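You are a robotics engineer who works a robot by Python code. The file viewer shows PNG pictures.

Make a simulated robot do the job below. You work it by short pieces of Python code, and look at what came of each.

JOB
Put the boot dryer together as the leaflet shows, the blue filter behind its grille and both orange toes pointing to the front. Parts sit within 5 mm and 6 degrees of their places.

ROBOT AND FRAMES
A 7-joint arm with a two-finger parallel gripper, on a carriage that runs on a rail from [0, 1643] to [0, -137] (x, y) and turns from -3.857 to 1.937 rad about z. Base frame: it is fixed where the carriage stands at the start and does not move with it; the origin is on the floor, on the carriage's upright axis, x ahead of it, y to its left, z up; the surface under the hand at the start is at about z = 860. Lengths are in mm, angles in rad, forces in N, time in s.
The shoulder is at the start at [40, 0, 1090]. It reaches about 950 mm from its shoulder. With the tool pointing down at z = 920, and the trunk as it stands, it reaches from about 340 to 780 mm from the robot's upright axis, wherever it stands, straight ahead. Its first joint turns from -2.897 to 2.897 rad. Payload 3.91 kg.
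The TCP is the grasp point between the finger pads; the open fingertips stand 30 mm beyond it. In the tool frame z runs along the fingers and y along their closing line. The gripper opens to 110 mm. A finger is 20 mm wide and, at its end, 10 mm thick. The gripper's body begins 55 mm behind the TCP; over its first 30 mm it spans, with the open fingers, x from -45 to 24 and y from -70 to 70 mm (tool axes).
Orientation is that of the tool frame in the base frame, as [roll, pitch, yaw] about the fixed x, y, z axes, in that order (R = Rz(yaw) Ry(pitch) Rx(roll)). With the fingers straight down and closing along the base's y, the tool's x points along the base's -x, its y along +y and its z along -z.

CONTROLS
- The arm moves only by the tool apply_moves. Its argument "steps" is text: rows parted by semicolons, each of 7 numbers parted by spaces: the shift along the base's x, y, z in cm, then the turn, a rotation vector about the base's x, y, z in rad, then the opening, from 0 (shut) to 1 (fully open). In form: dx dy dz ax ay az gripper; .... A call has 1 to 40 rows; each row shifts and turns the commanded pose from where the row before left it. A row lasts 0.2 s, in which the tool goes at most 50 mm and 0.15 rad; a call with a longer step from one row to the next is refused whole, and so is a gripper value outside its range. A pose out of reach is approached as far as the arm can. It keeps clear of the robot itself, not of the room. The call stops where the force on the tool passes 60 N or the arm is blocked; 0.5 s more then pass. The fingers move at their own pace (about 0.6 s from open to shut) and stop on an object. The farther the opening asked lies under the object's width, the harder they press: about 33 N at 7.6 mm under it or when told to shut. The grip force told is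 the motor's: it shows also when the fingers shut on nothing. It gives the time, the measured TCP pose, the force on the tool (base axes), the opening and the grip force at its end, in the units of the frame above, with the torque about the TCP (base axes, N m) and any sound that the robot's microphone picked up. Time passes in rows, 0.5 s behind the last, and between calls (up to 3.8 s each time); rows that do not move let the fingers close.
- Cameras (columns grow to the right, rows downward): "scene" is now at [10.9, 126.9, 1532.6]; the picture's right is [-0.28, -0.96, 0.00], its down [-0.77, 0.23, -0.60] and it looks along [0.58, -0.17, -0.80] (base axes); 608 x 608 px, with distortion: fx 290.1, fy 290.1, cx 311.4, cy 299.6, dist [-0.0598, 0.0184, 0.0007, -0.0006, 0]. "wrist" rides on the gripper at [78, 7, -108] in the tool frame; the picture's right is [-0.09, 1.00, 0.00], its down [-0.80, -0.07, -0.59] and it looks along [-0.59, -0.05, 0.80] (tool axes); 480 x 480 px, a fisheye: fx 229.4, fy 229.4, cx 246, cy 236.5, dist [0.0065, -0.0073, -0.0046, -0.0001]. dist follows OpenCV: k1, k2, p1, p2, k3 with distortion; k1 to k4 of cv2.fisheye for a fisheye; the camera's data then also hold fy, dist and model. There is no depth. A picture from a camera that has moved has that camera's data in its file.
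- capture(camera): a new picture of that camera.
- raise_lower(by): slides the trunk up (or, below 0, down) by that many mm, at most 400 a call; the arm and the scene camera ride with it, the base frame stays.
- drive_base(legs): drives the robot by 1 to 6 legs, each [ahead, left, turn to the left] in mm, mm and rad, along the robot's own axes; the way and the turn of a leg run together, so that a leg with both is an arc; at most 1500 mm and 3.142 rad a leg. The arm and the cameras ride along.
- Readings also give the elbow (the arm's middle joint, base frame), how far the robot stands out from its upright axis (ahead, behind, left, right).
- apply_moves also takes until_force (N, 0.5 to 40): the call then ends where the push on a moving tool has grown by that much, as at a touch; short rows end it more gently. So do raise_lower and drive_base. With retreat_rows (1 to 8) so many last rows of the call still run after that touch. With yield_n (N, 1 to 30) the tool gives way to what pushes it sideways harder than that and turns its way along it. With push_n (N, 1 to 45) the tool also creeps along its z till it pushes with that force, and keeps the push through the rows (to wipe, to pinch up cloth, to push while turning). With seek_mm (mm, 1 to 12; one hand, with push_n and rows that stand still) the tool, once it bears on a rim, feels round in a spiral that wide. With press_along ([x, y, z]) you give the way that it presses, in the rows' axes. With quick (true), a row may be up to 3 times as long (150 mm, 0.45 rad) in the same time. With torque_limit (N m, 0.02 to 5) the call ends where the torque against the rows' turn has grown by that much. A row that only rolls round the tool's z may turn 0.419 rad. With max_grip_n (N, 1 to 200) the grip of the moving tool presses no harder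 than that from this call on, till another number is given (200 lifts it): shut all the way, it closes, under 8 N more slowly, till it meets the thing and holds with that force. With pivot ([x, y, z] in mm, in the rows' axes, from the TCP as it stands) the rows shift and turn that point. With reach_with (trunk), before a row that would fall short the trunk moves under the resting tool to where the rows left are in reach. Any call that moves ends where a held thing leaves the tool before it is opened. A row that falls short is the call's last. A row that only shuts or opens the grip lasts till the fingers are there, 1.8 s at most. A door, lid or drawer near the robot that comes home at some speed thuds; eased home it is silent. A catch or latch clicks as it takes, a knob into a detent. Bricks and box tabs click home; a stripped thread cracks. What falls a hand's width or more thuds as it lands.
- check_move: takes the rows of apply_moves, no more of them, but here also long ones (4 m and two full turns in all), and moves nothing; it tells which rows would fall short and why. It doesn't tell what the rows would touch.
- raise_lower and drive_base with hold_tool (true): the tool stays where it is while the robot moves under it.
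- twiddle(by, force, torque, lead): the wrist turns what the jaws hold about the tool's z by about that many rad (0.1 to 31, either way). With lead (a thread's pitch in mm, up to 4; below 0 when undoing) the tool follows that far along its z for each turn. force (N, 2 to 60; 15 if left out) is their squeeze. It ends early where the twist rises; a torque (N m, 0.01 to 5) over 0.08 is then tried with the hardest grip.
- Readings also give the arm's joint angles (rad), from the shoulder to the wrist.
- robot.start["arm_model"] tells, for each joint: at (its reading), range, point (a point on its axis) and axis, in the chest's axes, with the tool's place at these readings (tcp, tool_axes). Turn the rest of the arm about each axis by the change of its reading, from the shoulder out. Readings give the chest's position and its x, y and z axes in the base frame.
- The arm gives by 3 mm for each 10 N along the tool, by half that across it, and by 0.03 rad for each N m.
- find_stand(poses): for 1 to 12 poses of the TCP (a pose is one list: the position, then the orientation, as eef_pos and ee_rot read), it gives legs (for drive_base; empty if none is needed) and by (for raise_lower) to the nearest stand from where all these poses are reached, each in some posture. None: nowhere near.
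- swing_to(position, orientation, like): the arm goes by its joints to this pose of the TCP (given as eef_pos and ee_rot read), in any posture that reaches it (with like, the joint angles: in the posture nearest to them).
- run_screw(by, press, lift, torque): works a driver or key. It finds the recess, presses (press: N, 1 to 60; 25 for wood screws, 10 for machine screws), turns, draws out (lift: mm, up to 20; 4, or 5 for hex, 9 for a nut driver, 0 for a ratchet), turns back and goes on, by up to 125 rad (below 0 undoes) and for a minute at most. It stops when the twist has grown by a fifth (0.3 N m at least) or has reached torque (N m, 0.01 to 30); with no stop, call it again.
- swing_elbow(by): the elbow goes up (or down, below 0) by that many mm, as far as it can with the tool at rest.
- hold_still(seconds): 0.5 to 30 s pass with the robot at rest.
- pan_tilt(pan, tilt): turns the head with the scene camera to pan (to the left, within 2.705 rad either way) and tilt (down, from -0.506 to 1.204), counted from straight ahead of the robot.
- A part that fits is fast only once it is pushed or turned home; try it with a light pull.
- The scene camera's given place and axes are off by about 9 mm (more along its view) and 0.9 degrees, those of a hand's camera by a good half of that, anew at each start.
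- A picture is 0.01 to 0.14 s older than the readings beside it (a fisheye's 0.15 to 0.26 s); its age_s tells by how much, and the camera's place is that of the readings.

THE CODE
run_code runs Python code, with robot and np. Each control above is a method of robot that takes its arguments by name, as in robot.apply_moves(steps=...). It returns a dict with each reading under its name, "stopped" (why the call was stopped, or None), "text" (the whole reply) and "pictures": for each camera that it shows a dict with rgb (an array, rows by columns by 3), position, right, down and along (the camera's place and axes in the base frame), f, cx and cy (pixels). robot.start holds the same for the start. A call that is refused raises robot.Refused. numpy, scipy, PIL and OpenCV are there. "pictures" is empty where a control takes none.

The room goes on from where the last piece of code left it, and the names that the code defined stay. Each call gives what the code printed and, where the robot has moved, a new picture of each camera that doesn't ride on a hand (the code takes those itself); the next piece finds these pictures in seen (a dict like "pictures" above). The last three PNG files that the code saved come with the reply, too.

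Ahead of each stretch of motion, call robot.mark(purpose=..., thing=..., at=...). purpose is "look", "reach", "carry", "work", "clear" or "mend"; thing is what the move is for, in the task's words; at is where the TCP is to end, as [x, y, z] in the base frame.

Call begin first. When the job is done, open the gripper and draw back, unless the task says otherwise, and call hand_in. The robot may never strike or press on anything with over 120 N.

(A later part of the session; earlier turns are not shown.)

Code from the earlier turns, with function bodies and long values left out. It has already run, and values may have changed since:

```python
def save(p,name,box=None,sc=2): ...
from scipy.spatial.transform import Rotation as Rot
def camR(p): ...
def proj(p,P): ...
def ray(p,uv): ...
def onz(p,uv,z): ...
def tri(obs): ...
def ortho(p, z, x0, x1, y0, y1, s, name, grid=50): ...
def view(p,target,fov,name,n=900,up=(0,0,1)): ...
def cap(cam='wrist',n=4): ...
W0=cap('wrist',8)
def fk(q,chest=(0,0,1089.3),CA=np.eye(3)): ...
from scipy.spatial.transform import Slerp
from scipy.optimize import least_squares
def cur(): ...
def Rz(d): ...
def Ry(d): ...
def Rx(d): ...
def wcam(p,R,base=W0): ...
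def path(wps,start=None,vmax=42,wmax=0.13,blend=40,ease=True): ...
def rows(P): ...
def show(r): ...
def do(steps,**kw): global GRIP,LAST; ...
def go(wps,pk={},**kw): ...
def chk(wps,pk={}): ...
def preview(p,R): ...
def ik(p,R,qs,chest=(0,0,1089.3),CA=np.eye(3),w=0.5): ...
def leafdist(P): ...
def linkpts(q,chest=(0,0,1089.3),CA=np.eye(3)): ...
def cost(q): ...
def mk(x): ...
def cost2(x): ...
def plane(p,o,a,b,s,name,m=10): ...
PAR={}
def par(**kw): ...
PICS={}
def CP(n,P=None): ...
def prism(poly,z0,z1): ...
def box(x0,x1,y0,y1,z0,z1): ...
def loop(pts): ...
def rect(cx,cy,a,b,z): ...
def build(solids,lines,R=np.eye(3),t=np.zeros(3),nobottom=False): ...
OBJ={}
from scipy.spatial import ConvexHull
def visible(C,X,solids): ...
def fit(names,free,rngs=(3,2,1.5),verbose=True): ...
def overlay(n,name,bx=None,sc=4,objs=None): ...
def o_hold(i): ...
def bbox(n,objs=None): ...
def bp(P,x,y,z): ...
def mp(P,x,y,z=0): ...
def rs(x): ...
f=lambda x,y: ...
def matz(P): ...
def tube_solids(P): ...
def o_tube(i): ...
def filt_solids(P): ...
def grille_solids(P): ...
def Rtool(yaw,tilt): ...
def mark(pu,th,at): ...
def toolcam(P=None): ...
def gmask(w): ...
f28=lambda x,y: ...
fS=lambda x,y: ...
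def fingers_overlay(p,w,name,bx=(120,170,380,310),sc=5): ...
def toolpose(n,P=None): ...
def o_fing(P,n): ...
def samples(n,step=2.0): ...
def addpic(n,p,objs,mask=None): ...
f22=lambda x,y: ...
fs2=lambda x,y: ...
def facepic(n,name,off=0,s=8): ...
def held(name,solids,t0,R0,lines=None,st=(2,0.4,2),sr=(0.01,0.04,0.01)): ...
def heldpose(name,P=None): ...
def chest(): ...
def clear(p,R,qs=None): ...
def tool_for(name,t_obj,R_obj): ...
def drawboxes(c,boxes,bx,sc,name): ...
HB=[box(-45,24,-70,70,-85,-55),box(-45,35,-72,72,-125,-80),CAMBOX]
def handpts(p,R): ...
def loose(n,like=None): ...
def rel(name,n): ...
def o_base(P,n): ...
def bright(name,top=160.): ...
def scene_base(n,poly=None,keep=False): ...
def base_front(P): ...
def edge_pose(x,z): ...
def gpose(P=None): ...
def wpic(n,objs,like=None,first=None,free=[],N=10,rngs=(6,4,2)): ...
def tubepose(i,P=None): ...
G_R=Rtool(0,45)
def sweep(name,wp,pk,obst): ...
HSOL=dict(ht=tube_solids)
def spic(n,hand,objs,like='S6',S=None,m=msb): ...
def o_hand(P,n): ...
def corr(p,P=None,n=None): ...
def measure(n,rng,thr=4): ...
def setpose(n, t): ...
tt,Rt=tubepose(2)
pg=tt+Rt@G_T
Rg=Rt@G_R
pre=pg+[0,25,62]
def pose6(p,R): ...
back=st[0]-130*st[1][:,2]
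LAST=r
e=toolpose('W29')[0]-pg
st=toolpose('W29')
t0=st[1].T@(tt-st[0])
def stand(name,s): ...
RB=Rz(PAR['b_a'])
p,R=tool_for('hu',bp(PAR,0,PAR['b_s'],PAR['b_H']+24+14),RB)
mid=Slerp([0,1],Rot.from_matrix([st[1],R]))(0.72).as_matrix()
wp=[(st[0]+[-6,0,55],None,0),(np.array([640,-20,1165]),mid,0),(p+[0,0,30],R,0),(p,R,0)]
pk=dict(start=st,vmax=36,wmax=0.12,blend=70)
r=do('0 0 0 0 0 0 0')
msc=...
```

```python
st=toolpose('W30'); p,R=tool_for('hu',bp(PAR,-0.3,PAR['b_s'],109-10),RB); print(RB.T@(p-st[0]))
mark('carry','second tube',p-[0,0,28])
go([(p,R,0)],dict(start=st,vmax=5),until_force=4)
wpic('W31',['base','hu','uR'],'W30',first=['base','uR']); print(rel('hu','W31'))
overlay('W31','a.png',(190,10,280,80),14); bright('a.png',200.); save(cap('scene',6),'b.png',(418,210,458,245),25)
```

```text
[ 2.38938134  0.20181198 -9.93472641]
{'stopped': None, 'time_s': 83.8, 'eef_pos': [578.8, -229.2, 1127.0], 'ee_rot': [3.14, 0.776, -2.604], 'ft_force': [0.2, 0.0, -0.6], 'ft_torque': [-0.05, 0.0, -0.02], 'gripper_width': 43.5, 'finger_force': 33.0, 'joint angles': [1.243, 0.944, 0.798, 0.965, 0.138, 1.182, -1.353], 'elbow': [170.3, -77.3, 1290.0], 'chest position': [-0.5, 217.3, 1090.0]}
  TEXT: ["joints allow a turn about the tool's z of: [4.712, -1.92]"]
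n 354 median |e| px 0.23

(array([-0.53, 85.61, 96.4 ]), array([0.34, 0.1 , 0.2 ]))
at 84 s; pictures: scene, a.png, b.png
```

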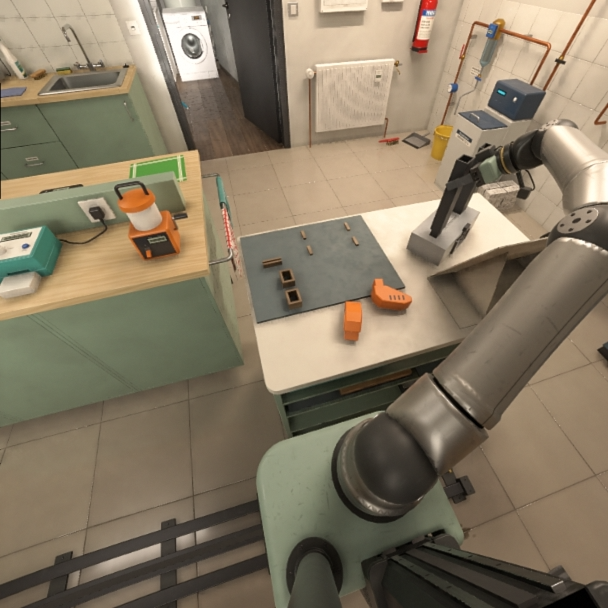

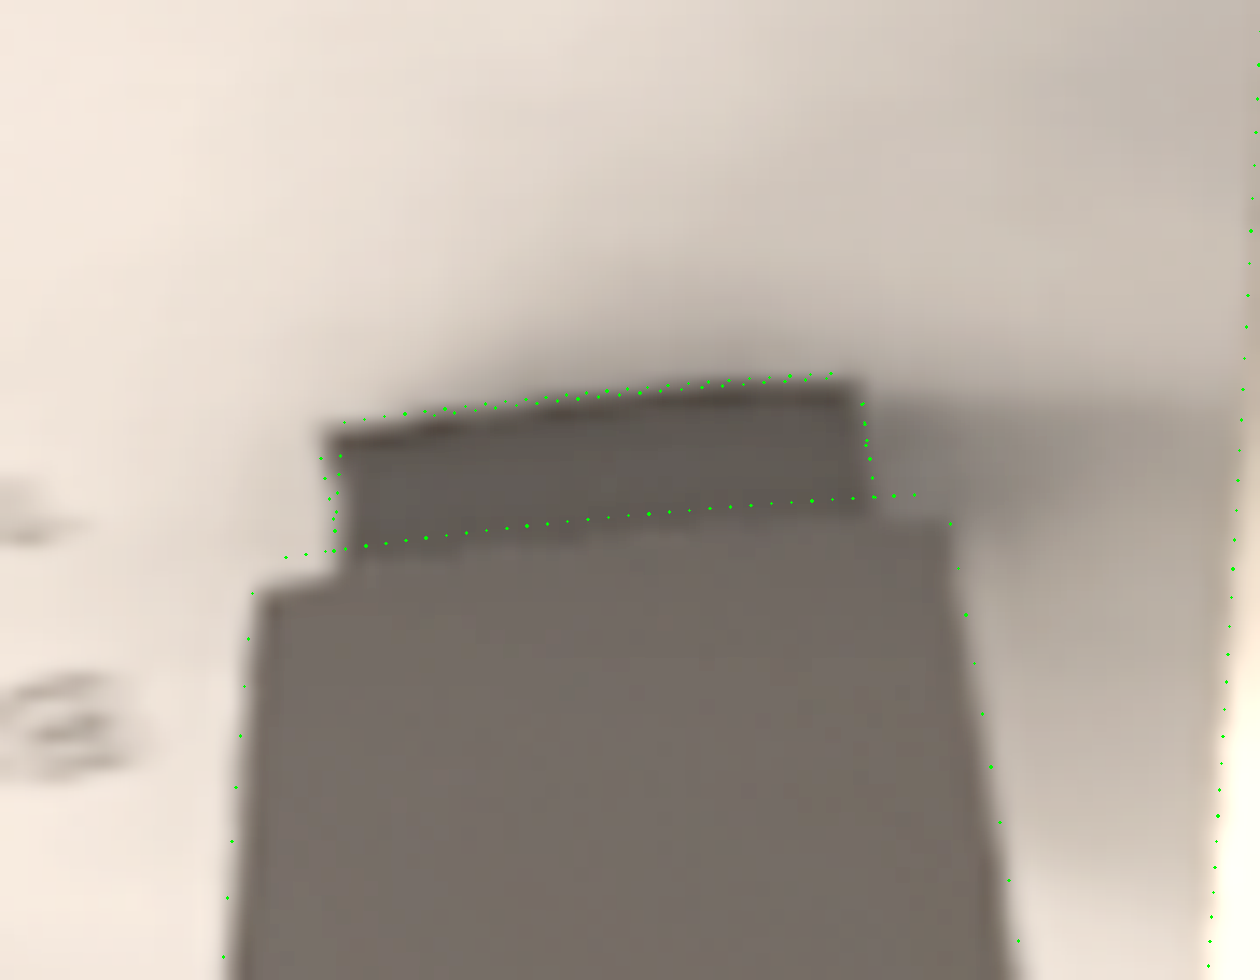

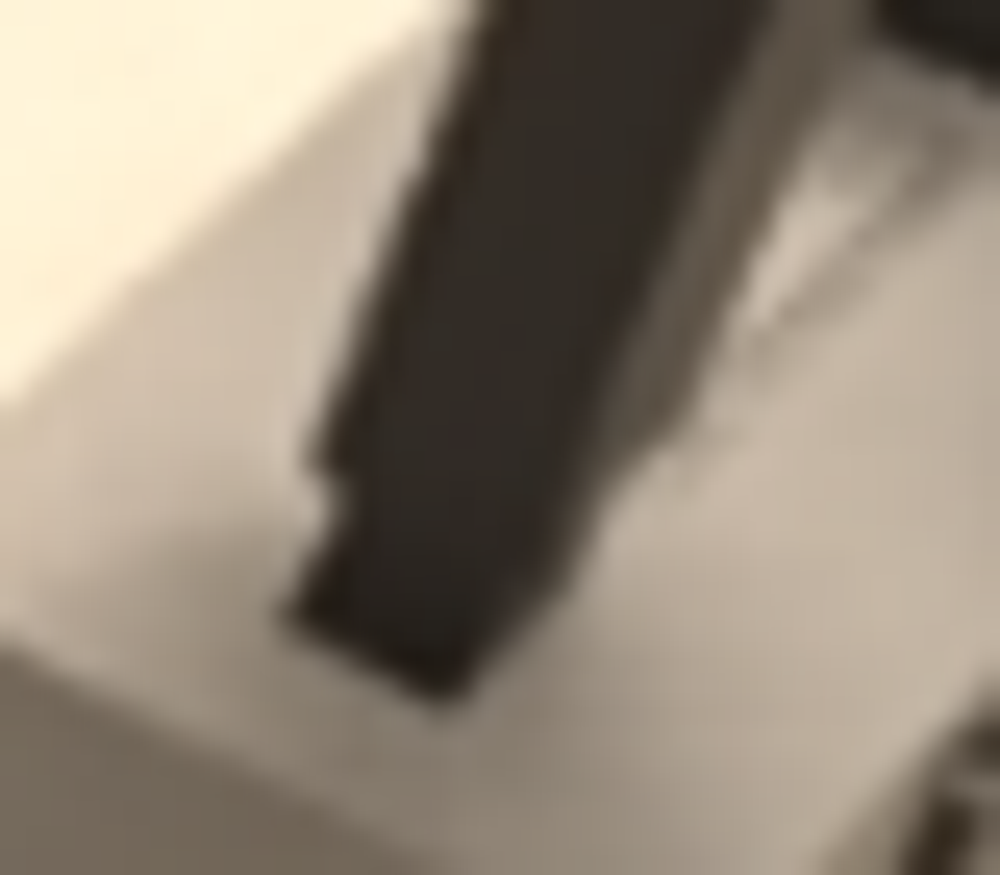

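```python
st=toolpose('W31'); p=st[0]
mark('carry','second tube',p-[0,0,25])
go([(p+RB@[0.2,-0.5,-2],),(p+RB@[0.2,-0.5,-37],)],dict(start=st,vmax=4,blend=0.01),until_force=12)
wpic('W32',['base','hu','uR'],'W31',first=['base','uR']); print(rel('hu','W32'))
overlay('W32','a.png',(190,10,280,80),14); bright('a.png',200.); S32=cap('scene',8); save(S32,'b.png',(418,210,458,245),25)
```

```text
{'stopped': "stopped in row 11: the force on the tool changed by as much as was asked; the commanded pose now lies on the row's line, as far along as the tool got", 'time_s': 86.4, 'eef_pos': [577.6, -227.8, 1104.5], 'ee_rot': [3.14, 0.775, -2.6], 'ft_force': [0.6, 0.1, 1.3], 'ft_torque': [-0.03, -0.02, 0.03], 'gripper_width': 43.5, 'finger_force': 33.3, 'joint angles': [1.264, 0.97, 0.826, 1.012, 0.105, 1.129, -1.363], 'elbow': [166.3, -85.4, 1282.9], 'chest position': [-0.5, 217.3, 1090.4]}
  TEXT: ["joints allow a turn about the tool's z of: [4.712, -1.92]", "stopped in row 11: the force on the tool changed by as much as was asked; the commanded pose now lies on the row's line, as far along as the tool got"]
n 302 median |e| px 0.24

(array([ 0.06, 85.46, 71.49]), array([0.13, 0.08, 0.16]))
at 86 s; pictures: scene, a.png, b.png
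```

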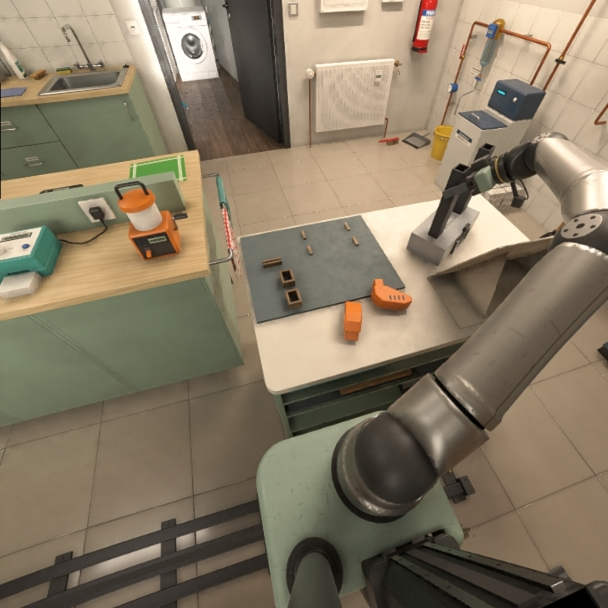

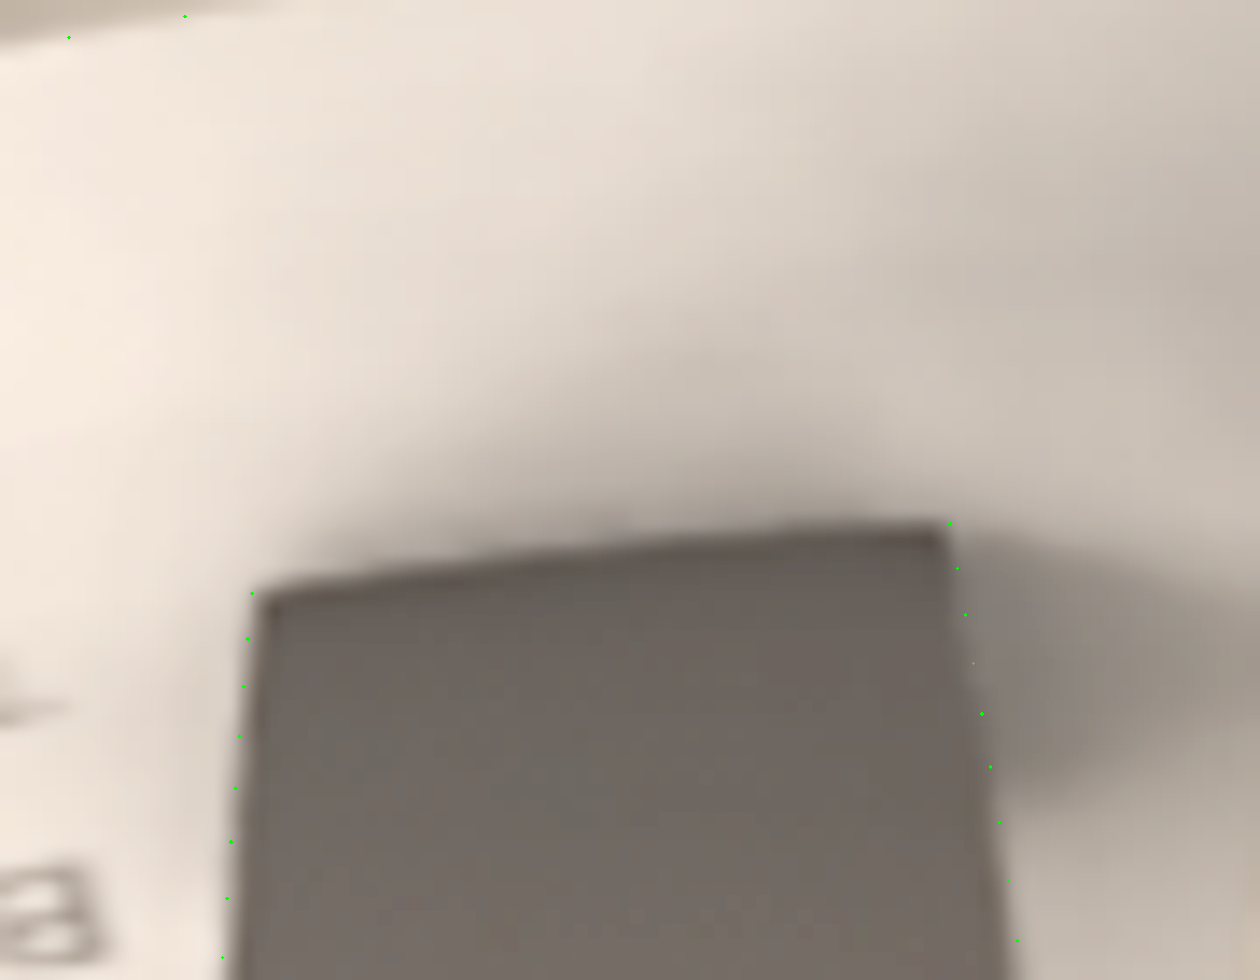

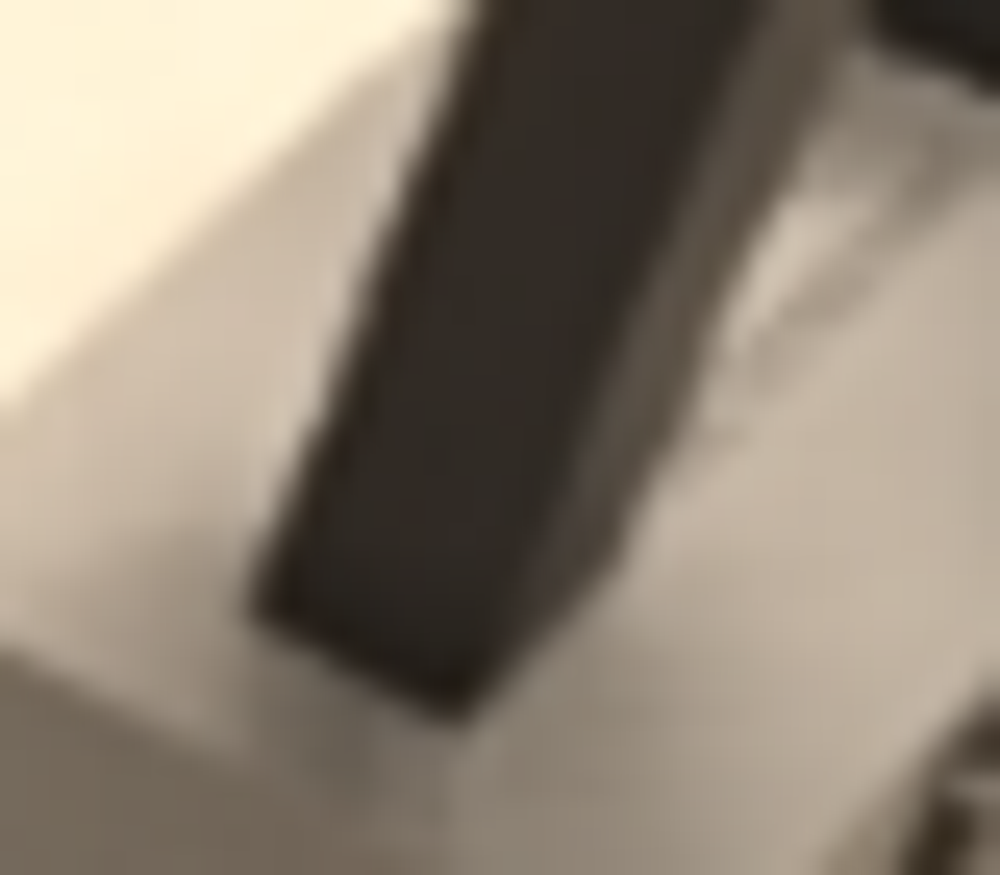

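```python
cS=CP('S1'); f=lambda x,y:(250+x/12-.5,288+y/12-.5)
V=onz(cS,[f(*a) for a in [(582,178),(590,297),(660,378),(935,418),(1040,375),(1040,328),(738,178)]],904); print(V.round(1))
sp=onz(cS,[f(602,92),f(713,92)],899.5); print(sp)
xh=V[0]-V[6]; xh/=np.linalg.norm(xh); zh=np.array([-xh[1],xh[0],0]); o=V[0]-16*xh; print(xh,zh,o); prof=np.c_[(V-o)@xh,(V-o)@zh]; print(prof.round(1))
par(o_W=(44,1),o_sw=(35,0.7),o_st=(23,0.7),o_sl=(24,2))
for i,(a,b) in enumerate(prof): par(**{f'o_x{i}':(a,3),f'o_z{i}':(b if i not in (0,6) else 0,3 if i not in (0,6) else 0)})
def toe_solids(P):
    V,E=prism([(P[f'o_x{i}'],P[f'o_z{i}']) for i in range(7)],-P['o_W']/2,P['o_W']/2)
    return [(V[:,[0,2,1]],E),box(-P['o_st']/2,P['o_st']/2,-P['o_sw']/2,P['o_sw']/2,-P['o_sl'],0)]
aA=np.degrees(np.arctan2(xh[1],xh[0]))
par(A_x=(o[0],5),A_y=(o[1],5),A_z=(22,1.5),A_a=(aA,3),A_r=(0,2),A_p=(0,2))
def poseA(P=None):
    P=P or PAR; return np.array([P['A_x'],P['A_y'],P['tab_z']+P['A_z']]),Rz(P['A_a'])@Ry(P['A_p'])@Rx(-90+P['A_r'])
print(poseA()[1].round(2))
OBJ['A']=lambda P,n: build(toe_solids(P),[],*poseA(P)[::-1])
c0=CP('W0')
save(W0,'a.png',(200,20,275,110),11); save(S32,'b.png',(335,272,420,350),12); save(PICS['W19']['p'],'c.png',(385,80,480,240),6)
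```

```text
[[466.9  37.9 904. ]
 [434.9  44.4 904. ]
 [410.1  35.2 904. ]
 [383.5 -18.7 904. ]
 [387.6 -43.9 904. ]
 [399.1 -47.9 904. ]
 [456.9   4.1 904. ]]
[[492.73481147  26.56778094 899.5       ]
 [485.44769947   1.9159213  899.5       ]]
[0.28316495 0.95907122 0.        ] [-0.95907122  0.28316495  0.        ] [462.34338697  22.52449238 904.        ]
[[ 16.   -0. ]
 [ 13.2  32.5]
 [ -2.7  53.7]
 [-61.9  63.9]
 [-84.9  52.9]
 [-85.5  40.7]
 [-19.2  -0. ]]
[[ 0.28 -0.   -0.96]
 [ 0.96  0.    0.28]
 [ 0.   -1.    0.  ]]
at 86 s; pictures: a.png, b.png, c.png
```

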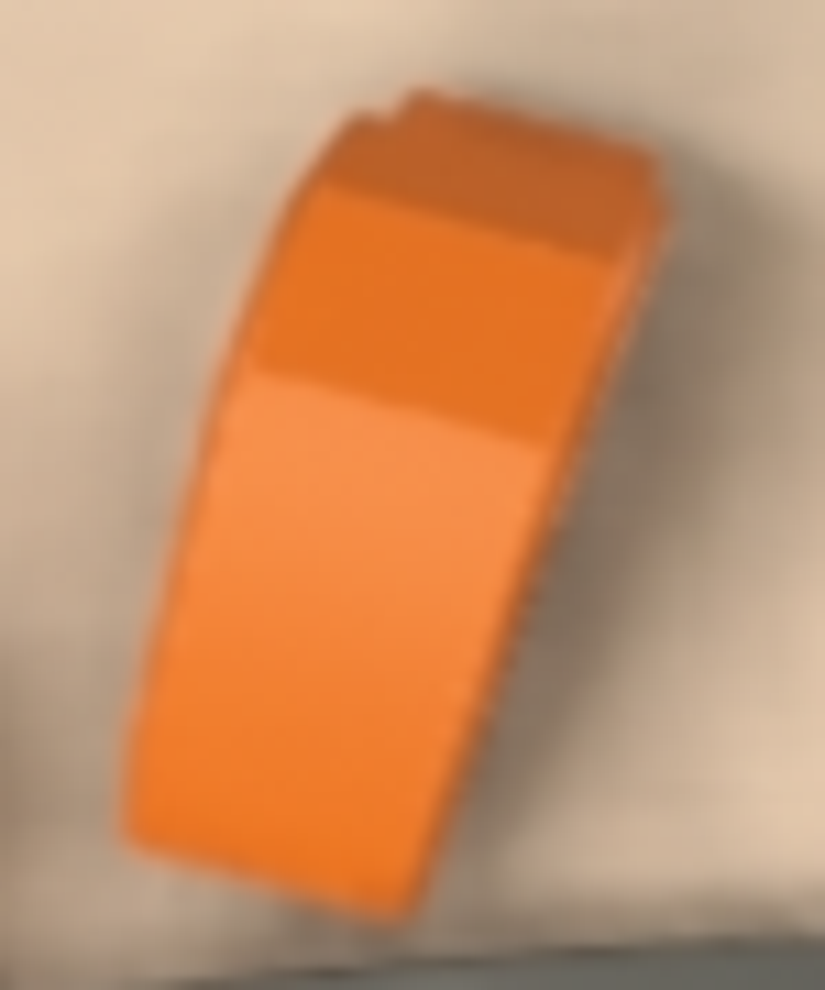

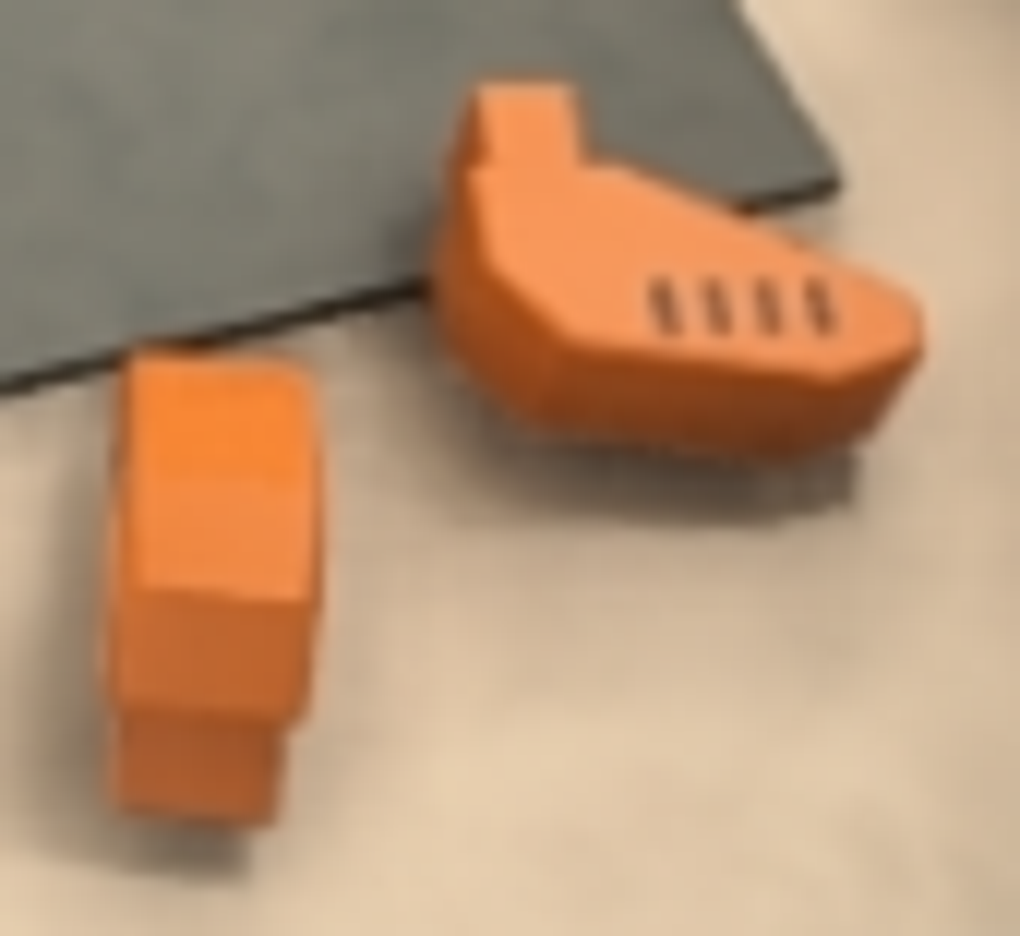

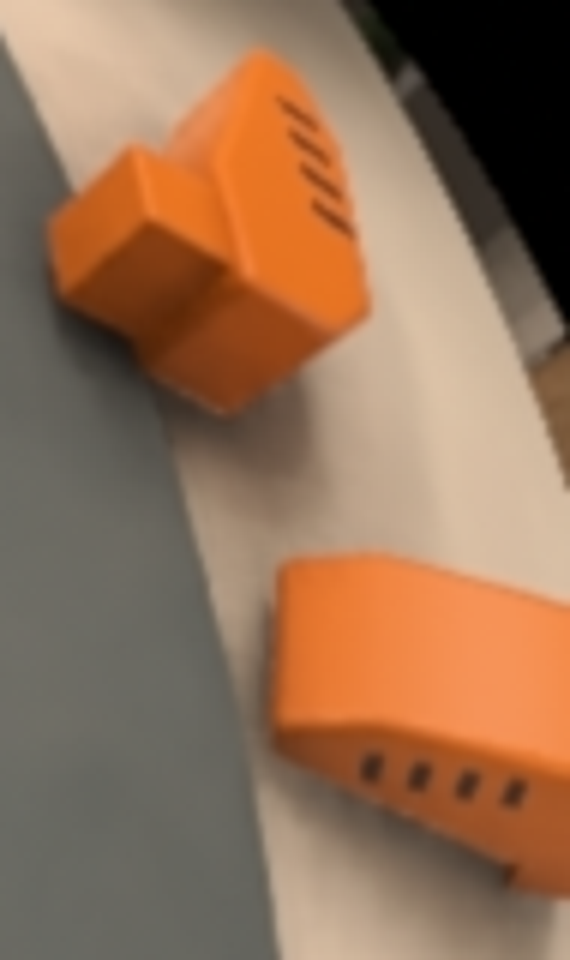

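```python
tipB=onz(c0,(200+268/11-.5,20+885/11-.5),872); print(tipB)
par(B_a=(180-21,4),B_p=(-41,4),B_r=(0,1.5))
RBt=Rz(PAR['B_a'])@Ry(PAR['B_p']); print(RBt@[-85,0,41],RBt@[-11.5,0,-24]); oB=tipB-RBt@[-85,0,52]
par(B_x=(oB[0],8),B_y=(oB[1],8),B_z=(25.6,3))
def poseB(P=None):
    P=P or PAR; return np.array([P['B_x'],P['B_y'],P['tab_z']+P['B_z']]),Rz(P['B_a'])@Ry(P['B_p'])@Rx(P['B_r'])
OBJ['B']=lambda P,n: build(toe_solids(P),[],*poseB(P)[::-1])
spic('S32','W32',['base','mat','h1','h2'],S=S32,m=msc); fit(['S32'],['S32_'],(3,2),False)
TP=['W0','S1','S32','W19','W20','W28']
for n in TP: PICS[n]['objs']=[o for o in PICS[n]['objs'] if o not in 'AB']+['A','B']
fit(TP,['A_','B_'],(5,3),False); fit(TP,['A_','B_','o_'],(2.5,1.5))
ims=[]
overlay('W0','a.png',objs=['A','B']); overlay('S32','b.png',objs=['A','B']); overlay('W19','c.png',(385,80,480,240),6)
```

```text
[447.33106938 104.46568976 872.        ]
[ 85.00131639 -32.62894829 -24.82192468] [ -6.59691878   2.53231986 -25.65770876]
n 4149 median |e| px 0.17
o_W=41.55(0.13), o_sw=34.31(0.19), o_st=22.69(0.21), o_sl=24.8(0.24), o_x0=16.95(0.3), o_x1=17.95(0.39), o_z1=28.37(0.38), o_x2=0.2243(0.55), o_z2=48.82(0.31), o_x3=-60.34(1.1), o_z3=58.12(0.6), o_x4=-82.93(0.55), o_z4=51.13(0.75), o_x5=-84.12(0.5), o_z5=36.29(0.79), o_x6=-18.12(0.99), A_x=459.3(0.22), A_y=22.39(0.17), A_z=29.17(0.12), A_a=75.36(0.44), A_r=-6.072(0.2), A_p=-2.309(0.19), B_a=157.3(0.19), B_p=-38.97(0.5), B_r=-0.9246(0.29), B_x=358.4(0.21), B_y=141.6(0.15), B_z=24.62(0.37)
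at 86 s; pictures: a.png, b.png, c.png
```

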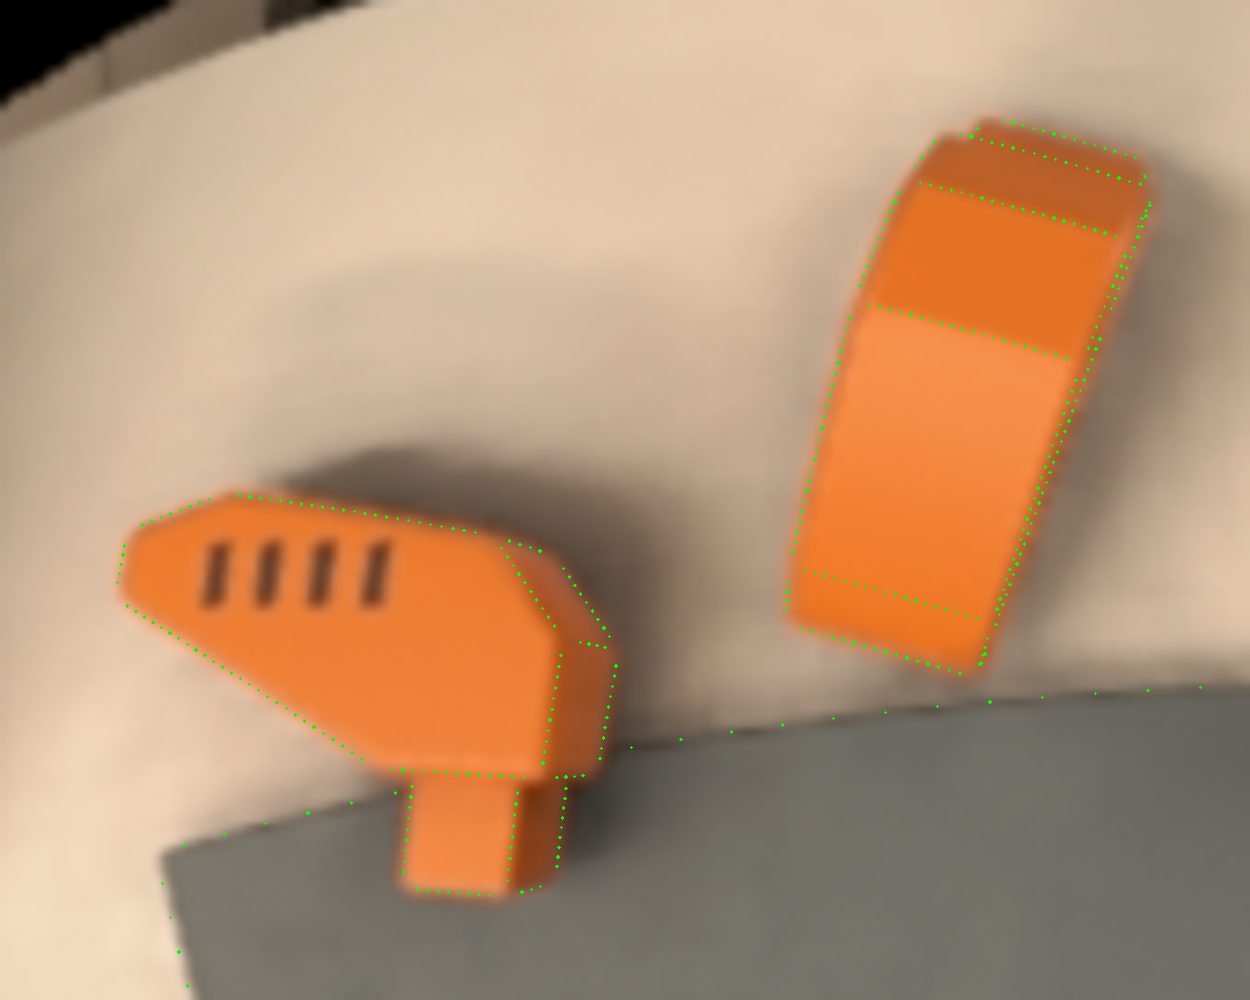

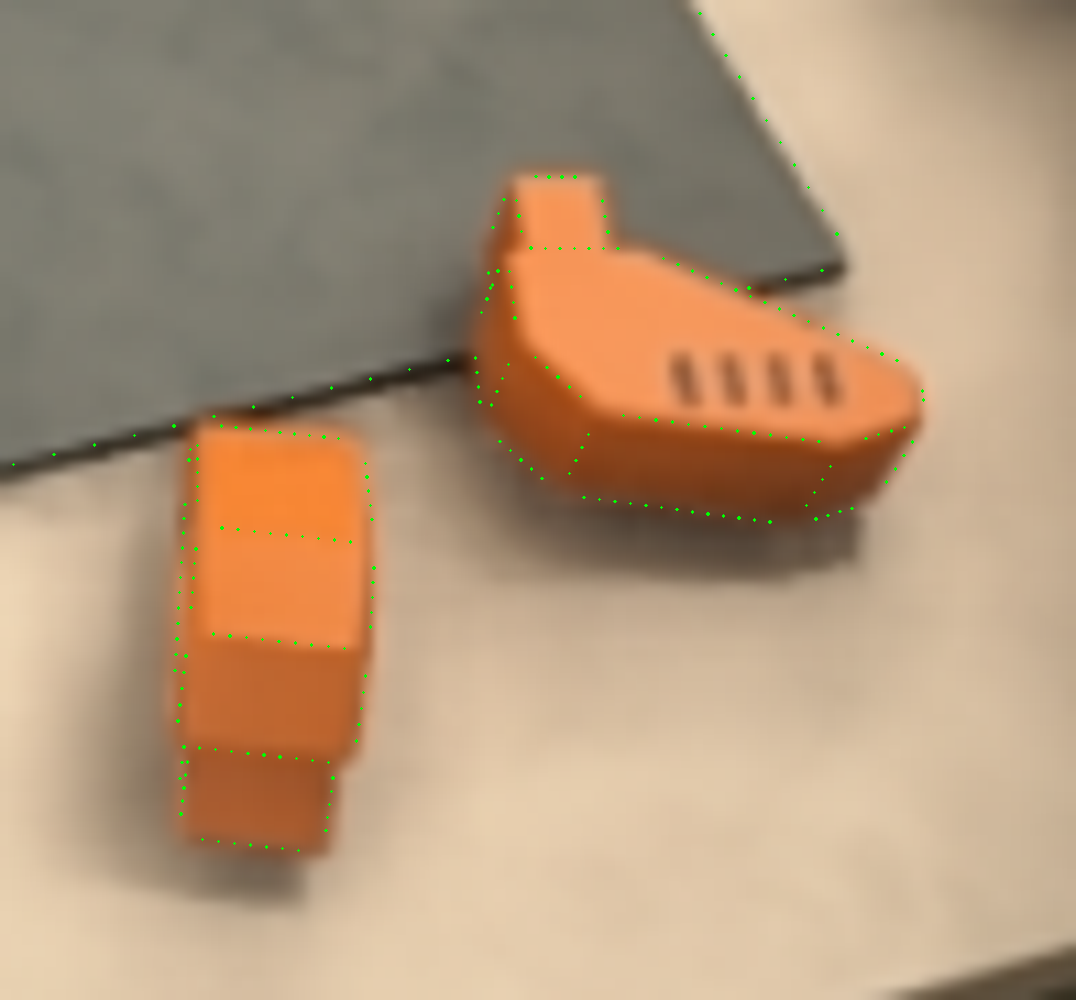

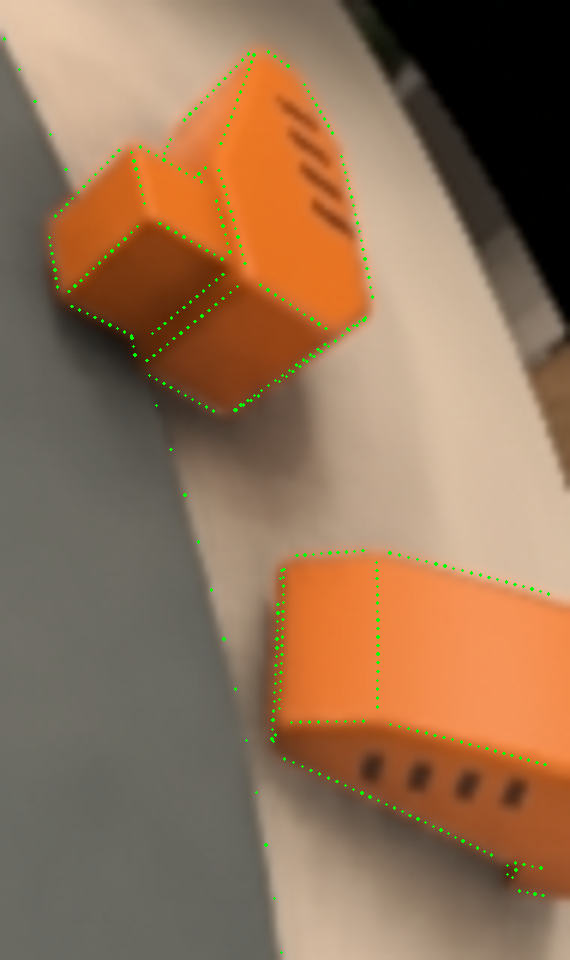

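```python
def graspA(beta,smax=1.5,yc=1.0):
    v6=np.array([PAR['o_x6'],0,0]); v5=np.array([PAR['o_x5'],0,PAR['o_z5']]); v2=np.array([PAR['o_x2'],0,PAR['o_z2']])
    d=(v6-v5)/np.linalg.norm(v6-v5); c=np.array([-d[2],0,d[0]]); y=np.array([0,1.,0]); b=np.radians(beta)
    z=y*np.cos(b)+d*np.sin(b); x=-y*np.sin(b)+d*np.cos(b); R=np.array([x,np.cross(z,x),z]).T
    w=(v2-v6)@c; corner=v6+c*w/2+d*smax+y*yc
    return corner-R@[10,0,30],R,w,(v2-v6)@d
def hand_cloud(p,R,w=70):
    S=HB+[box(-10,10,s*w/2,s*(w/2+10),-55,30) for s in (1,-1)]+[box(-10,10,s*w/2,s*(w/2+18),-55,3) for s in (1,-1)]
    X=np.concatenate([np.linspace(V[i],V[j],8) for V,E in S for i,j in E])
    a=np.linspace(0,2*np.pi,16); X=np.r_[X,np.concatenate([np.c_[45*np.cos(a),45*np.sin(a),np.full(16,z)] for z in range(-250,-120,20)])]
    return X@R.T+p
def odist(X,o): return min((X@H[:,:3].T+H[:,3]).max(1).min() for H in [ConvexHull(V).equations for V in OBJ[o](PAR,None)[1]])
tA,RA=poseA(); topL=bp(PAR,0,PAR['b_s'],PAR['b_H']+PAR['t_L']); topR=bp(PAR,0,-PAR['b_s'],PAR['b_H']+PAR['t_L'])
for beta in (35,40,45,50):
    gt,gR,w,sv=graspA(beta); pg=tA+RA@gt; Rg=RA@gR; X=hand_cloud(pg,Rg)
    q,e=ik(pg,Rg,np.array([0.9,0.6,0.2,2.0,0,0.9,1.8]),*chest(),w=1)
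    print(beta,'w %.1f sv %.1f'%(w,sv),pg.round(),Rg[:,2].round(2),'q',q.round(2),round(e,1),'leaf hand %.0f link %.0f'%(leafdist(X).min(),leafdist(linkpts(q,*chest())).min()),'zmin %.0f B %.0f'%(X[:,2].min(),odist(X,'B')))
    pi=topL+RB@gt; Ri=RB@gR; X=hand_cloud(pi,Ri)
    for yc in (-130,-60):
        q,e=ik(pi+[0,0,40],Ri,np.array([0.8,0.6,0.4,1.3,-1.4,1.6,1.5]),(0,yc,1090),w=1)
        print('    place',yc,pi.round(),Ri[:,2].round(2),q.round(2),round(e,1),'uR %.0f leaf %.0f link %.0f'%(odist(X,'uR'),leafdist(X).min(),leafdist(linkpts(q,(0,yc,1090))).min()))
```

```text
35 w 51.6 sv -7.4 [418.   5. 902.] [ 0.48  0.43 -0.76] q [1.6  0.88 0.94 2.18 0.09 0.36 1.35] 0.0 leaf hand 28 link 85 zmin 870 B 41
    place -130 [ 573. -253. 1187.] [ 0.01  0.96 -0.28] [ 0.42  0.67 -0.2   1.25  1.19  2.01  3.  ] 7.2 uR 8 leaf 168 link 203
    place -60 [ 573. -253. 1187.] [ 0.01  0.96 -0.28] [ 0.64  0.74 -0.    1.13  1.07  2.01  3.  ] 25.4 uR 8 leaf 168 link 200
40 w 51.6 sv -7.4 [417.   4. 900.] [ 0.53  0.47 -0.71] q [1.66 0.97 0.98 2.17 0.08 0.38 1.31] 0.0 leaf hand 30 link 85 zmin 868 B 41
    place -130 [ 571. -251. 1187.] [ 0.09  0.95 -0.31] [ 0.38  0.63 -0.28  1.3   1.22  1.96  3.  ] 0.1 uR 18 leaf 164 link 210
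    place -60 [ 571. -251. 1187.] [ 0.09  0.95 -0.31] [ 0.56  0.71 -0.16  1.15  1.15  2.01  3.  ] 12.6 uR 18 leaf 164 link 201
45 w 51.6 sv -7.4 [416.   3. 897.] [ 0.56  0.52 -0.64] q [1.72 1.06 1.01 2.15 0.07 0.41 1.26] 0.0 leaf hand 41 link 89 zmin 867 B 41
    place -130 [ 569. -250. 1188.] [ 0.17  0.93 -0.34] [ 0.45  0.56 -0.16  1.38  1.16  1.83  3.  ] 0.1 uR 27 leaf 158 link 227
    place -60 [ 569. -250. 1188.] [ 0.17  0.93 -0.34] [ 0.47  0.69 -0.33  1.18  1.24  2.01  3.  ] 0.9 uR 27 leaf 158 link 202
50 w 51.6 sv -7.4 [416.   2. 895.] [ 0.6   0.56 -0.57] q [1.76 1.14 1.03 2.13 0.08 0.44 1.2 ] 0.0 leaf hand 44 link 97 zmin 866 B 41
    place -130 [ 567. -248. 1189.] [ 0.24  0.9  -0.37] [ 0.53  0.5  -0.06  1.45  1.13  1.7   3.  ] 0.0 uR 37 leaf 151 link 240
    place -60 [ 567. -248. 1189.] [ 0.24  0.9  -0.37] [ 0.54  0.62 -0.19  1.27  1.16  1.87  3.  ] 0.1 uR 37 leaf 151 link 221
at 86 s; pictures: none, as the robot has not moved
```

```python
def ik3(p,R,q3,qs,ch,CA=np.eye(3)):
    def f(q):
        a,b,_,_=fk(q,ch,CA); return np.r_[(a-p),300*Rot.from_matrix(b@R.T).as_rotvec(),100*(q[2]-q3)]
    s=least_squares(f,qs); return s.x,np.linalg.norm(s.fun)
for beta in (45,52):
  gt,gR,w,sv=graspA(beta); pi=topL+RB@gt; Ri=RB@gR
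  for yc in (-130,0):
    for q3 in (-0.6,-0.3,0,0.3,0.6,0.9):
        q,e=ik3(pi+[0,0,20],Ri,q3,np.array([0.5+q3*.6,0.6,q3,1.3,1.1,1.8,3]),(0,yc,1090)); print(beta,yc,q.round(2),round(e,1),'link %.0f'%leafdist(linkpts(q,(0,yc,1090))).min())
```

```text
45 -130 [ 0.18  0.64 -0.6   1.41  1.34  1.98  2.9 ] 0.0 link 203
45 -130 [ 0.36  0.59 -0.3   1.41  1.21  1.86  2.94] 0.0 link 218
45 -130 [0.56 0.58 0.   1.41 1.09 1.75 2.99] 0.0 link 229
45 -130 [0.76 0.59 0.3  1.41 0.97 1.65 3.05] 0.0 link 229
45 -130 [0.94 0.64 0.6  1.41 0.83 1.56 3.12] 0.0 link 222
45 -130 [1.11 0.74 0.9  1.41 0.66 1.45 3.23] 0.0 link 211
45 0 [ 0.45  0.88 -0.6   0.99  1.44  2.2   2.99] 0.0 link 166
45 0 [ 0.58  0.83 -0.3   0.99  1.24  2.08  3.03] 0.0 link 180
45 0 [ 0.73  0.81 -0.    0.99  1.07  1.98  3.08] 0.0 link 190
45 0 [0.87 0.83 0.3  0.99 0.89 1.89 3.14] 0.0 link 199
45 0 [1.   0.88 0.6  0.99 0.7  1.81 3.23] 0.0 link 195
45 0 [1.11 0.96 0.9  0.99 0.49 1.73 3.33] 0.0 link 179
52 -130 [ 0.15  0.56 -0.6   1.51  1.33  1.84  2.88] 0.0 link 220
52 -130 [ 0.35  0.51 -0.3   1.51  1.21  1.73  2.92] 0.0 link 233
52 -130 [0.57 0.5  0.   1.51 1.11 1.63 2.96] 0.0 link 232
52 -130 [0.78 0.51 0.3  1.51 1.   1.53 3.02] 0.0 link 229
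52 -130 [0.98 0.56 0.6  1.51 0.87 1.44 3.09] 0.0 link 224
52 -130 [1.16 0.66 0.9  1.51 0.7  1.33 3.19] 0.0 link 216
52 0 [ 0.43  0.79 -0.6   1.13  1.39  2.07  2.94] 0.0 link 191
52 0 [ 0.58  0.74 -0.3   1.13  1.21  1.95  2.97] 0.0 link 204
52 0 [0.74 0.72 0.   1.13 1.06 1.85 3.03] 0.0 link 215
52 0 [0.9  0.74 0.3  1.13 0.9  1.75 3.09] 0.0 link 214
52 0 [1.05 0.79 0.6  1.13 0.72 1.66 3.18] 0.0 link 206
52 0 [1.18 0.88 0.9  1.13 0.52 1.58 3.29] 0.0 link 194
at 86 s; pictures: none, as the robot has not moved
```

```python
for beta in (50,):
  gt,gR,w,sv=graspA(beta); pi=topL+RB@gt; Ri=RB@gR
  for zc in (990,1090,1142):
    for q3 in (-0.3,0.2,0.7):
        q,e=ik3(pi+[0,0,20],Ri,q3,np.array([0.5+q3*.6,0.6,q3,1.3,1.1,1.8,3]),(0,-130,zc)); print(beta,zc,q.round(2),round(e,1))
st=toolpose('W32'); back=st[0]-130*st[1][:,2]
gt,gR,w,sv=graspA(50); pg=tA+RA@gt; Rg=RA@gR; pi=topL+RB@gt; Ri=RB@gR
pre=pg-30*Rg[:,2]+[0,0,50]
print(Rot.from_matrix(st[1].T@Rg).as_rotvec(),Rot.from_matrix(Rg.T@Ri).as_rotvec())
Rm=Rtool(38,30)@Rz(95)
for dz in (0,50):
    sh=np.array([0,350,-dz])
    wp=[(back,None,0.6),(np.array([480,-60,1150]),Rm),(pre,Rg),(pg,),(pg+[0,0,80],),(np.array([480,60,1120]),),(pi+sh+[0,0,60],Ri),(pi+sh,)]
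    r=chk(wp,dict(start=st,vmax=70,wmax=0.22))
```

```text
50 990 [ 0.37  0.48 -0.3   1.29  1.25  1.86  3.16] 0.0
50 990 [0.7  0.47 0.2  1.29 1.06 1.72 3.22] 0.0
50 990 [1.01 0.54 0.7  1.29 0.85 1.57 3.32] 0.0
50 1090 [ 0.36  0.54 -0.3   1.48  1.21  1.77  2.92] 0.0
50 1090 [0.7  0.53 0.2  1.48 1.03 1.6  3.  ] 0.0
50 1090 [1.03 0.61 0.7  1.48 0.81 1.44 3.13] 0.0
50 1142 [ 0.36  0.59 -0.3   1.55  1.21  1.72  2.81] 0.0
50 1142 [0.71 0.58 0.2  1.55 1.02 1.54 2.9 ] 0.0
50 1142 [1.04 0.67 0.7  1.55 0.78 1.36 3.04] 0.0
[-0.27926146  0.23230708  2.89282733] [ 0.53706298 -0.27534511  1.68762702]
30 rows
every row is in reach
30 rows
every row is in reach
at 86 s; pictures: scene
```

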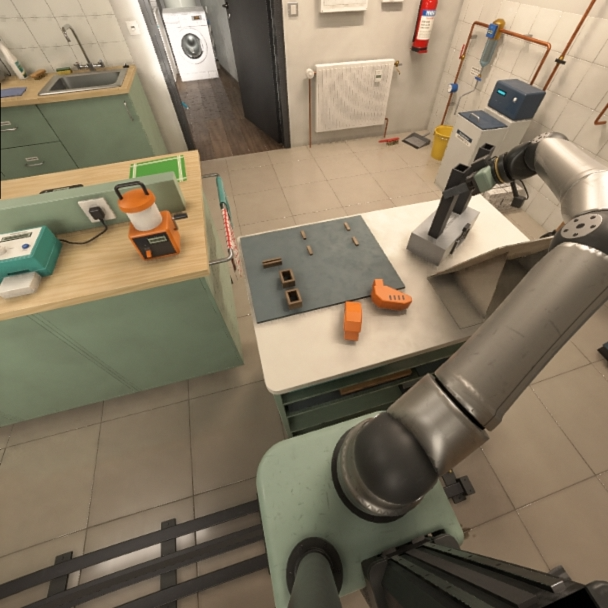

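```python
def sweep2(wp,pk,obst,ch=None,q=None,name=None,q3s=(0.3,1.1)):
    ch=chest()[0] if ch is None else np.array(ch); q=np.array(LAST['joint angles']) if q is None else q; out=[]
    if name:
        a,B=heldpose(name); pts=np.concatenate([np.linspace(V[i],V[j],8) for V,E in HSOL[name](PAR) for i,j in E])@B.T+a
    for p,R,g in path(wp,**pk):
        R=R.as_matrix(); X=hand_cloud(p,R,g*110 if not name else 50)
        if name: X=np.r_[X,pts@R.T+p]
        q,e=ik(p,R,q,ch,w=2)
        ll=[leafdist(linkpts(q,ch)).min()]+[leafdist(linkpts(ik3(p,R,q3,q,ch)[0],ch)).min() for q3 in q3s]
        out.append([X[:,2].min()]+[odist(X,o) for o in obst]+[leafdist(X).min(),min(ll),e,q[6]*100])
    print(['zmin']+obst+['leaf','linkleaf','ikerr','q7']); print(np.array(out).round().astype(int).T); return q
dW=RA@(gR@[np.cos(np.radians(50)),0,np.sin(np.radians(50))]); upW=-RA[:,1]; print(dW,upW)
pre=pg+45*dW+62*upW
back=st[0]-115*st[1][:,2]
Rm=Slerp([0,1],Rot.from_matrix([st[1],Rg]))(0.66).as_matrix()
GRIP=0.6
wp=[(back,None,0.6),(np.array([478,65,1160]),Rm,0.7),(pre,Rg,0.75)]; pk=dict(start=st,vmax=40,wmax=0.14,blend=70)
sweep2(wp+[(pg+12*dW+32*upW,),(pg,)],pk,['uL','A','B']); r=chk(wp,pk)
```

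```text
[0.68430544 0.72407945 0.08622656] [-0.11246446 -0.01203347  0.99358288]
['zmin', 'uL', 'A', 'B', 'leaf', 'linkleaf', 'ikerr', 'q7']
[[1073 1087 1115 1137 1147 1145 1139 1134 1129 1124 1120 1117 1114 1113 1111 1108 1105 1097 1083 1062 1037 1012  988  965  942  917  885  866]
 [  11   11   11   27   33   35   28   22   36   53   50   63   84  108  137  151  165  176  183  180  175  171  170  170  173  170  162  160]
 [ 156  171  202  223  238  233  227  219  214  210  207  204  202  200  197  195  193  186  172  151  127  104   81   58   36   15    7   13]
 [ 292  298  304  316  322  322  311  302  294  288  275  263  252  241  231  222  213  200  183  160  134  110   86   64   42   22   33   38]
 [  83   80   73   74   80   81   81   83   86   90  100   91   88   96  107  110  113  117  120  118   90   65   41   23   21   25   42   44]
 [ 138  149  170  180  184  185  183  182  180  178  176  173  173  175  180  187  194  194  183  162  135  111   92   82   80   81   85   88]
 [   0    0    0    0    0    0    0    0    0    0    0    0    0    0    0    0    0    0    0    0    0    0    0    0    0    0    0    0]
 [-137 -137 -137 -135 -128 -117 -105  -93  -81  -69  -58  -46  -35  -24  -13   -2    9   18   26   32   37   41   45   49   52   51   45   42]]
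25 rows
every row is in reach
at 86 s; pictures: scene
```

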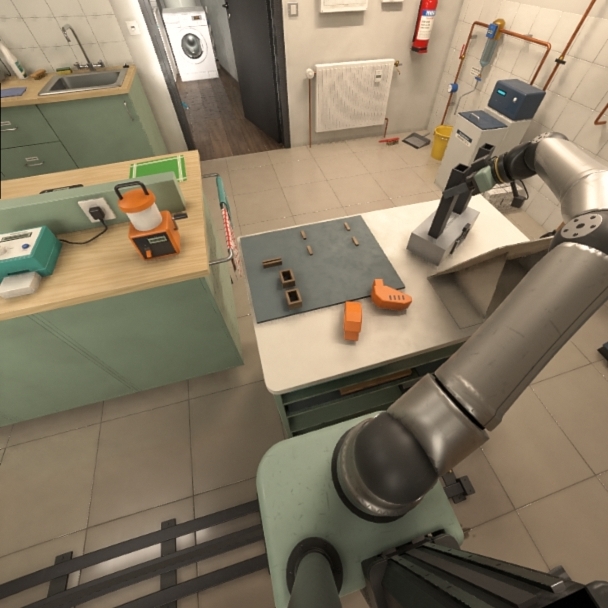

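```python
cW=Rg[:,1]*np.sign(Rg[1,1]); pre=pg+52*dW+62*upW+12*cW; back=st[0]-130*st[1][:,2]
wp=[(back,None,0.6),(np.array([468,80,1160]),Rm,0.7),(pre,Rg,0.75)]
sweep2(wp,pk,['uL','A','B'])
if 'every row' in chk(wp,pk)['text']:
    mark('clear','second tube',back)
    do('0 0 0 0 0 0 0.6')
    mark('reach','toe lying on its side',pg)
    go(wp,pk)
    wpic('W33',['mat','A','B','fing'],None,rngs=(8,5,3,2)); print(toolpose('W33')[0]-pre)
    overlay('W33','a.png',(0,0,480,340),2.8)
    print(leafdist(linkpts(np.array(LAST['joint angles']),*chest())).min())
```

```text
['zmin', 'uL', 'A', 'B', 'leaf', 'linkleaf', 'ikerr', 'q7']
[[1073 1087 1114 1139 1153 1157 1152 1145 1139 1134 1129 1124 1121 1118 1115 1112 1109 1105 1096 1080 1058 1034 1010  987  964  942  931]
 [  11   11   11   29   40   40   41   33   30   47   59   62   79  101  129  152  168  182  195  200  196  190  187  185  185  187  188]
 [ 156  170  200  224  243  245  238  231  225  220  216  212  209  206  203  200  197  194  185  170  149  125  102   80   57   40   25]
 [ 292  298  304  317  325  327  324  310  301  294  283  270  257  245  234  224  214  204  190  172  149  125  101   79   57   37   26]
 [  83   80   74   74   82   87   87   87   89   91   95   92   85   89  104  109  111  119  127  132  123   96   72   52   38   35   37]
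 [ 138  148  170  181  186  188  187  185  183  181  178  175  173  174  177  183  192  200  199  188  166  142  120  104   95   94   95]
 [   0    0    0    0    0    0    0    0    0    0    0    0    0    0    0    0    0    0    0    0    0    0    0    0    0    0    0]
 [-137 -137 -137 -136 -131 -123 -111 -100  -88  -77  -66  -55  -44  -33  -23  -12   -1    9   17   25   31   35   40   43   47   50   51]]
26 rows
every row is in reach
{'stopped': None, 'time_s': 86.9, 'eef_pos': [578.1, -227.1, 1102.2], 'ee_rot': [3.14, 0.775, -2.6], 'ft_force': [-0.4, -0.5, -1.0], 'ft_torque': [0.0, 0.0, 0.03], 'gripper_width': 66.4, 'finger_force': 0.1, 'joint angles': [1.264, 0.972, 0.826, 1.014, 0.105, 1.127, -1.365], 'elbow': [166.3, -85.4, 1282.9], 'chest position': [-0.5, 217.3, 1090.4]}
  TEXT: ['mean force: [-0.15, -0.25, 0.17]', "joints allow a turn about the tool's z of: [4.712, -1.92]"]
{'stopped': None, 'time_s': 92.9, 'eef_pos': [436.5, 47.9, 960.1], 'ee_rot': [3.013, -0.958, 0.904], 'ft_force': [1.0, 0.5, 0.9], 'ft_torque': [0.03, 0.01, -0.02], 'gripper_width': 81.6, 'finger_force': 0.0, 'joint angles': [1.344, 0.637, 0.621, 2.225, 1.089, 0.705, 0.515], 'elbow': [119.5, -19.5, 1378.1], 'chest position': [-0.3, 217.4, 1090.7]}
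  TEXT: ["joints allow a turn about the tool's z of: [2.618, -5.585]"]
n 453 median |e| px 0.26

[ 2.00384501 -0.79211285  0.78165372]
96.0811988880767
at 93 s; pictures: scene, a.png
```

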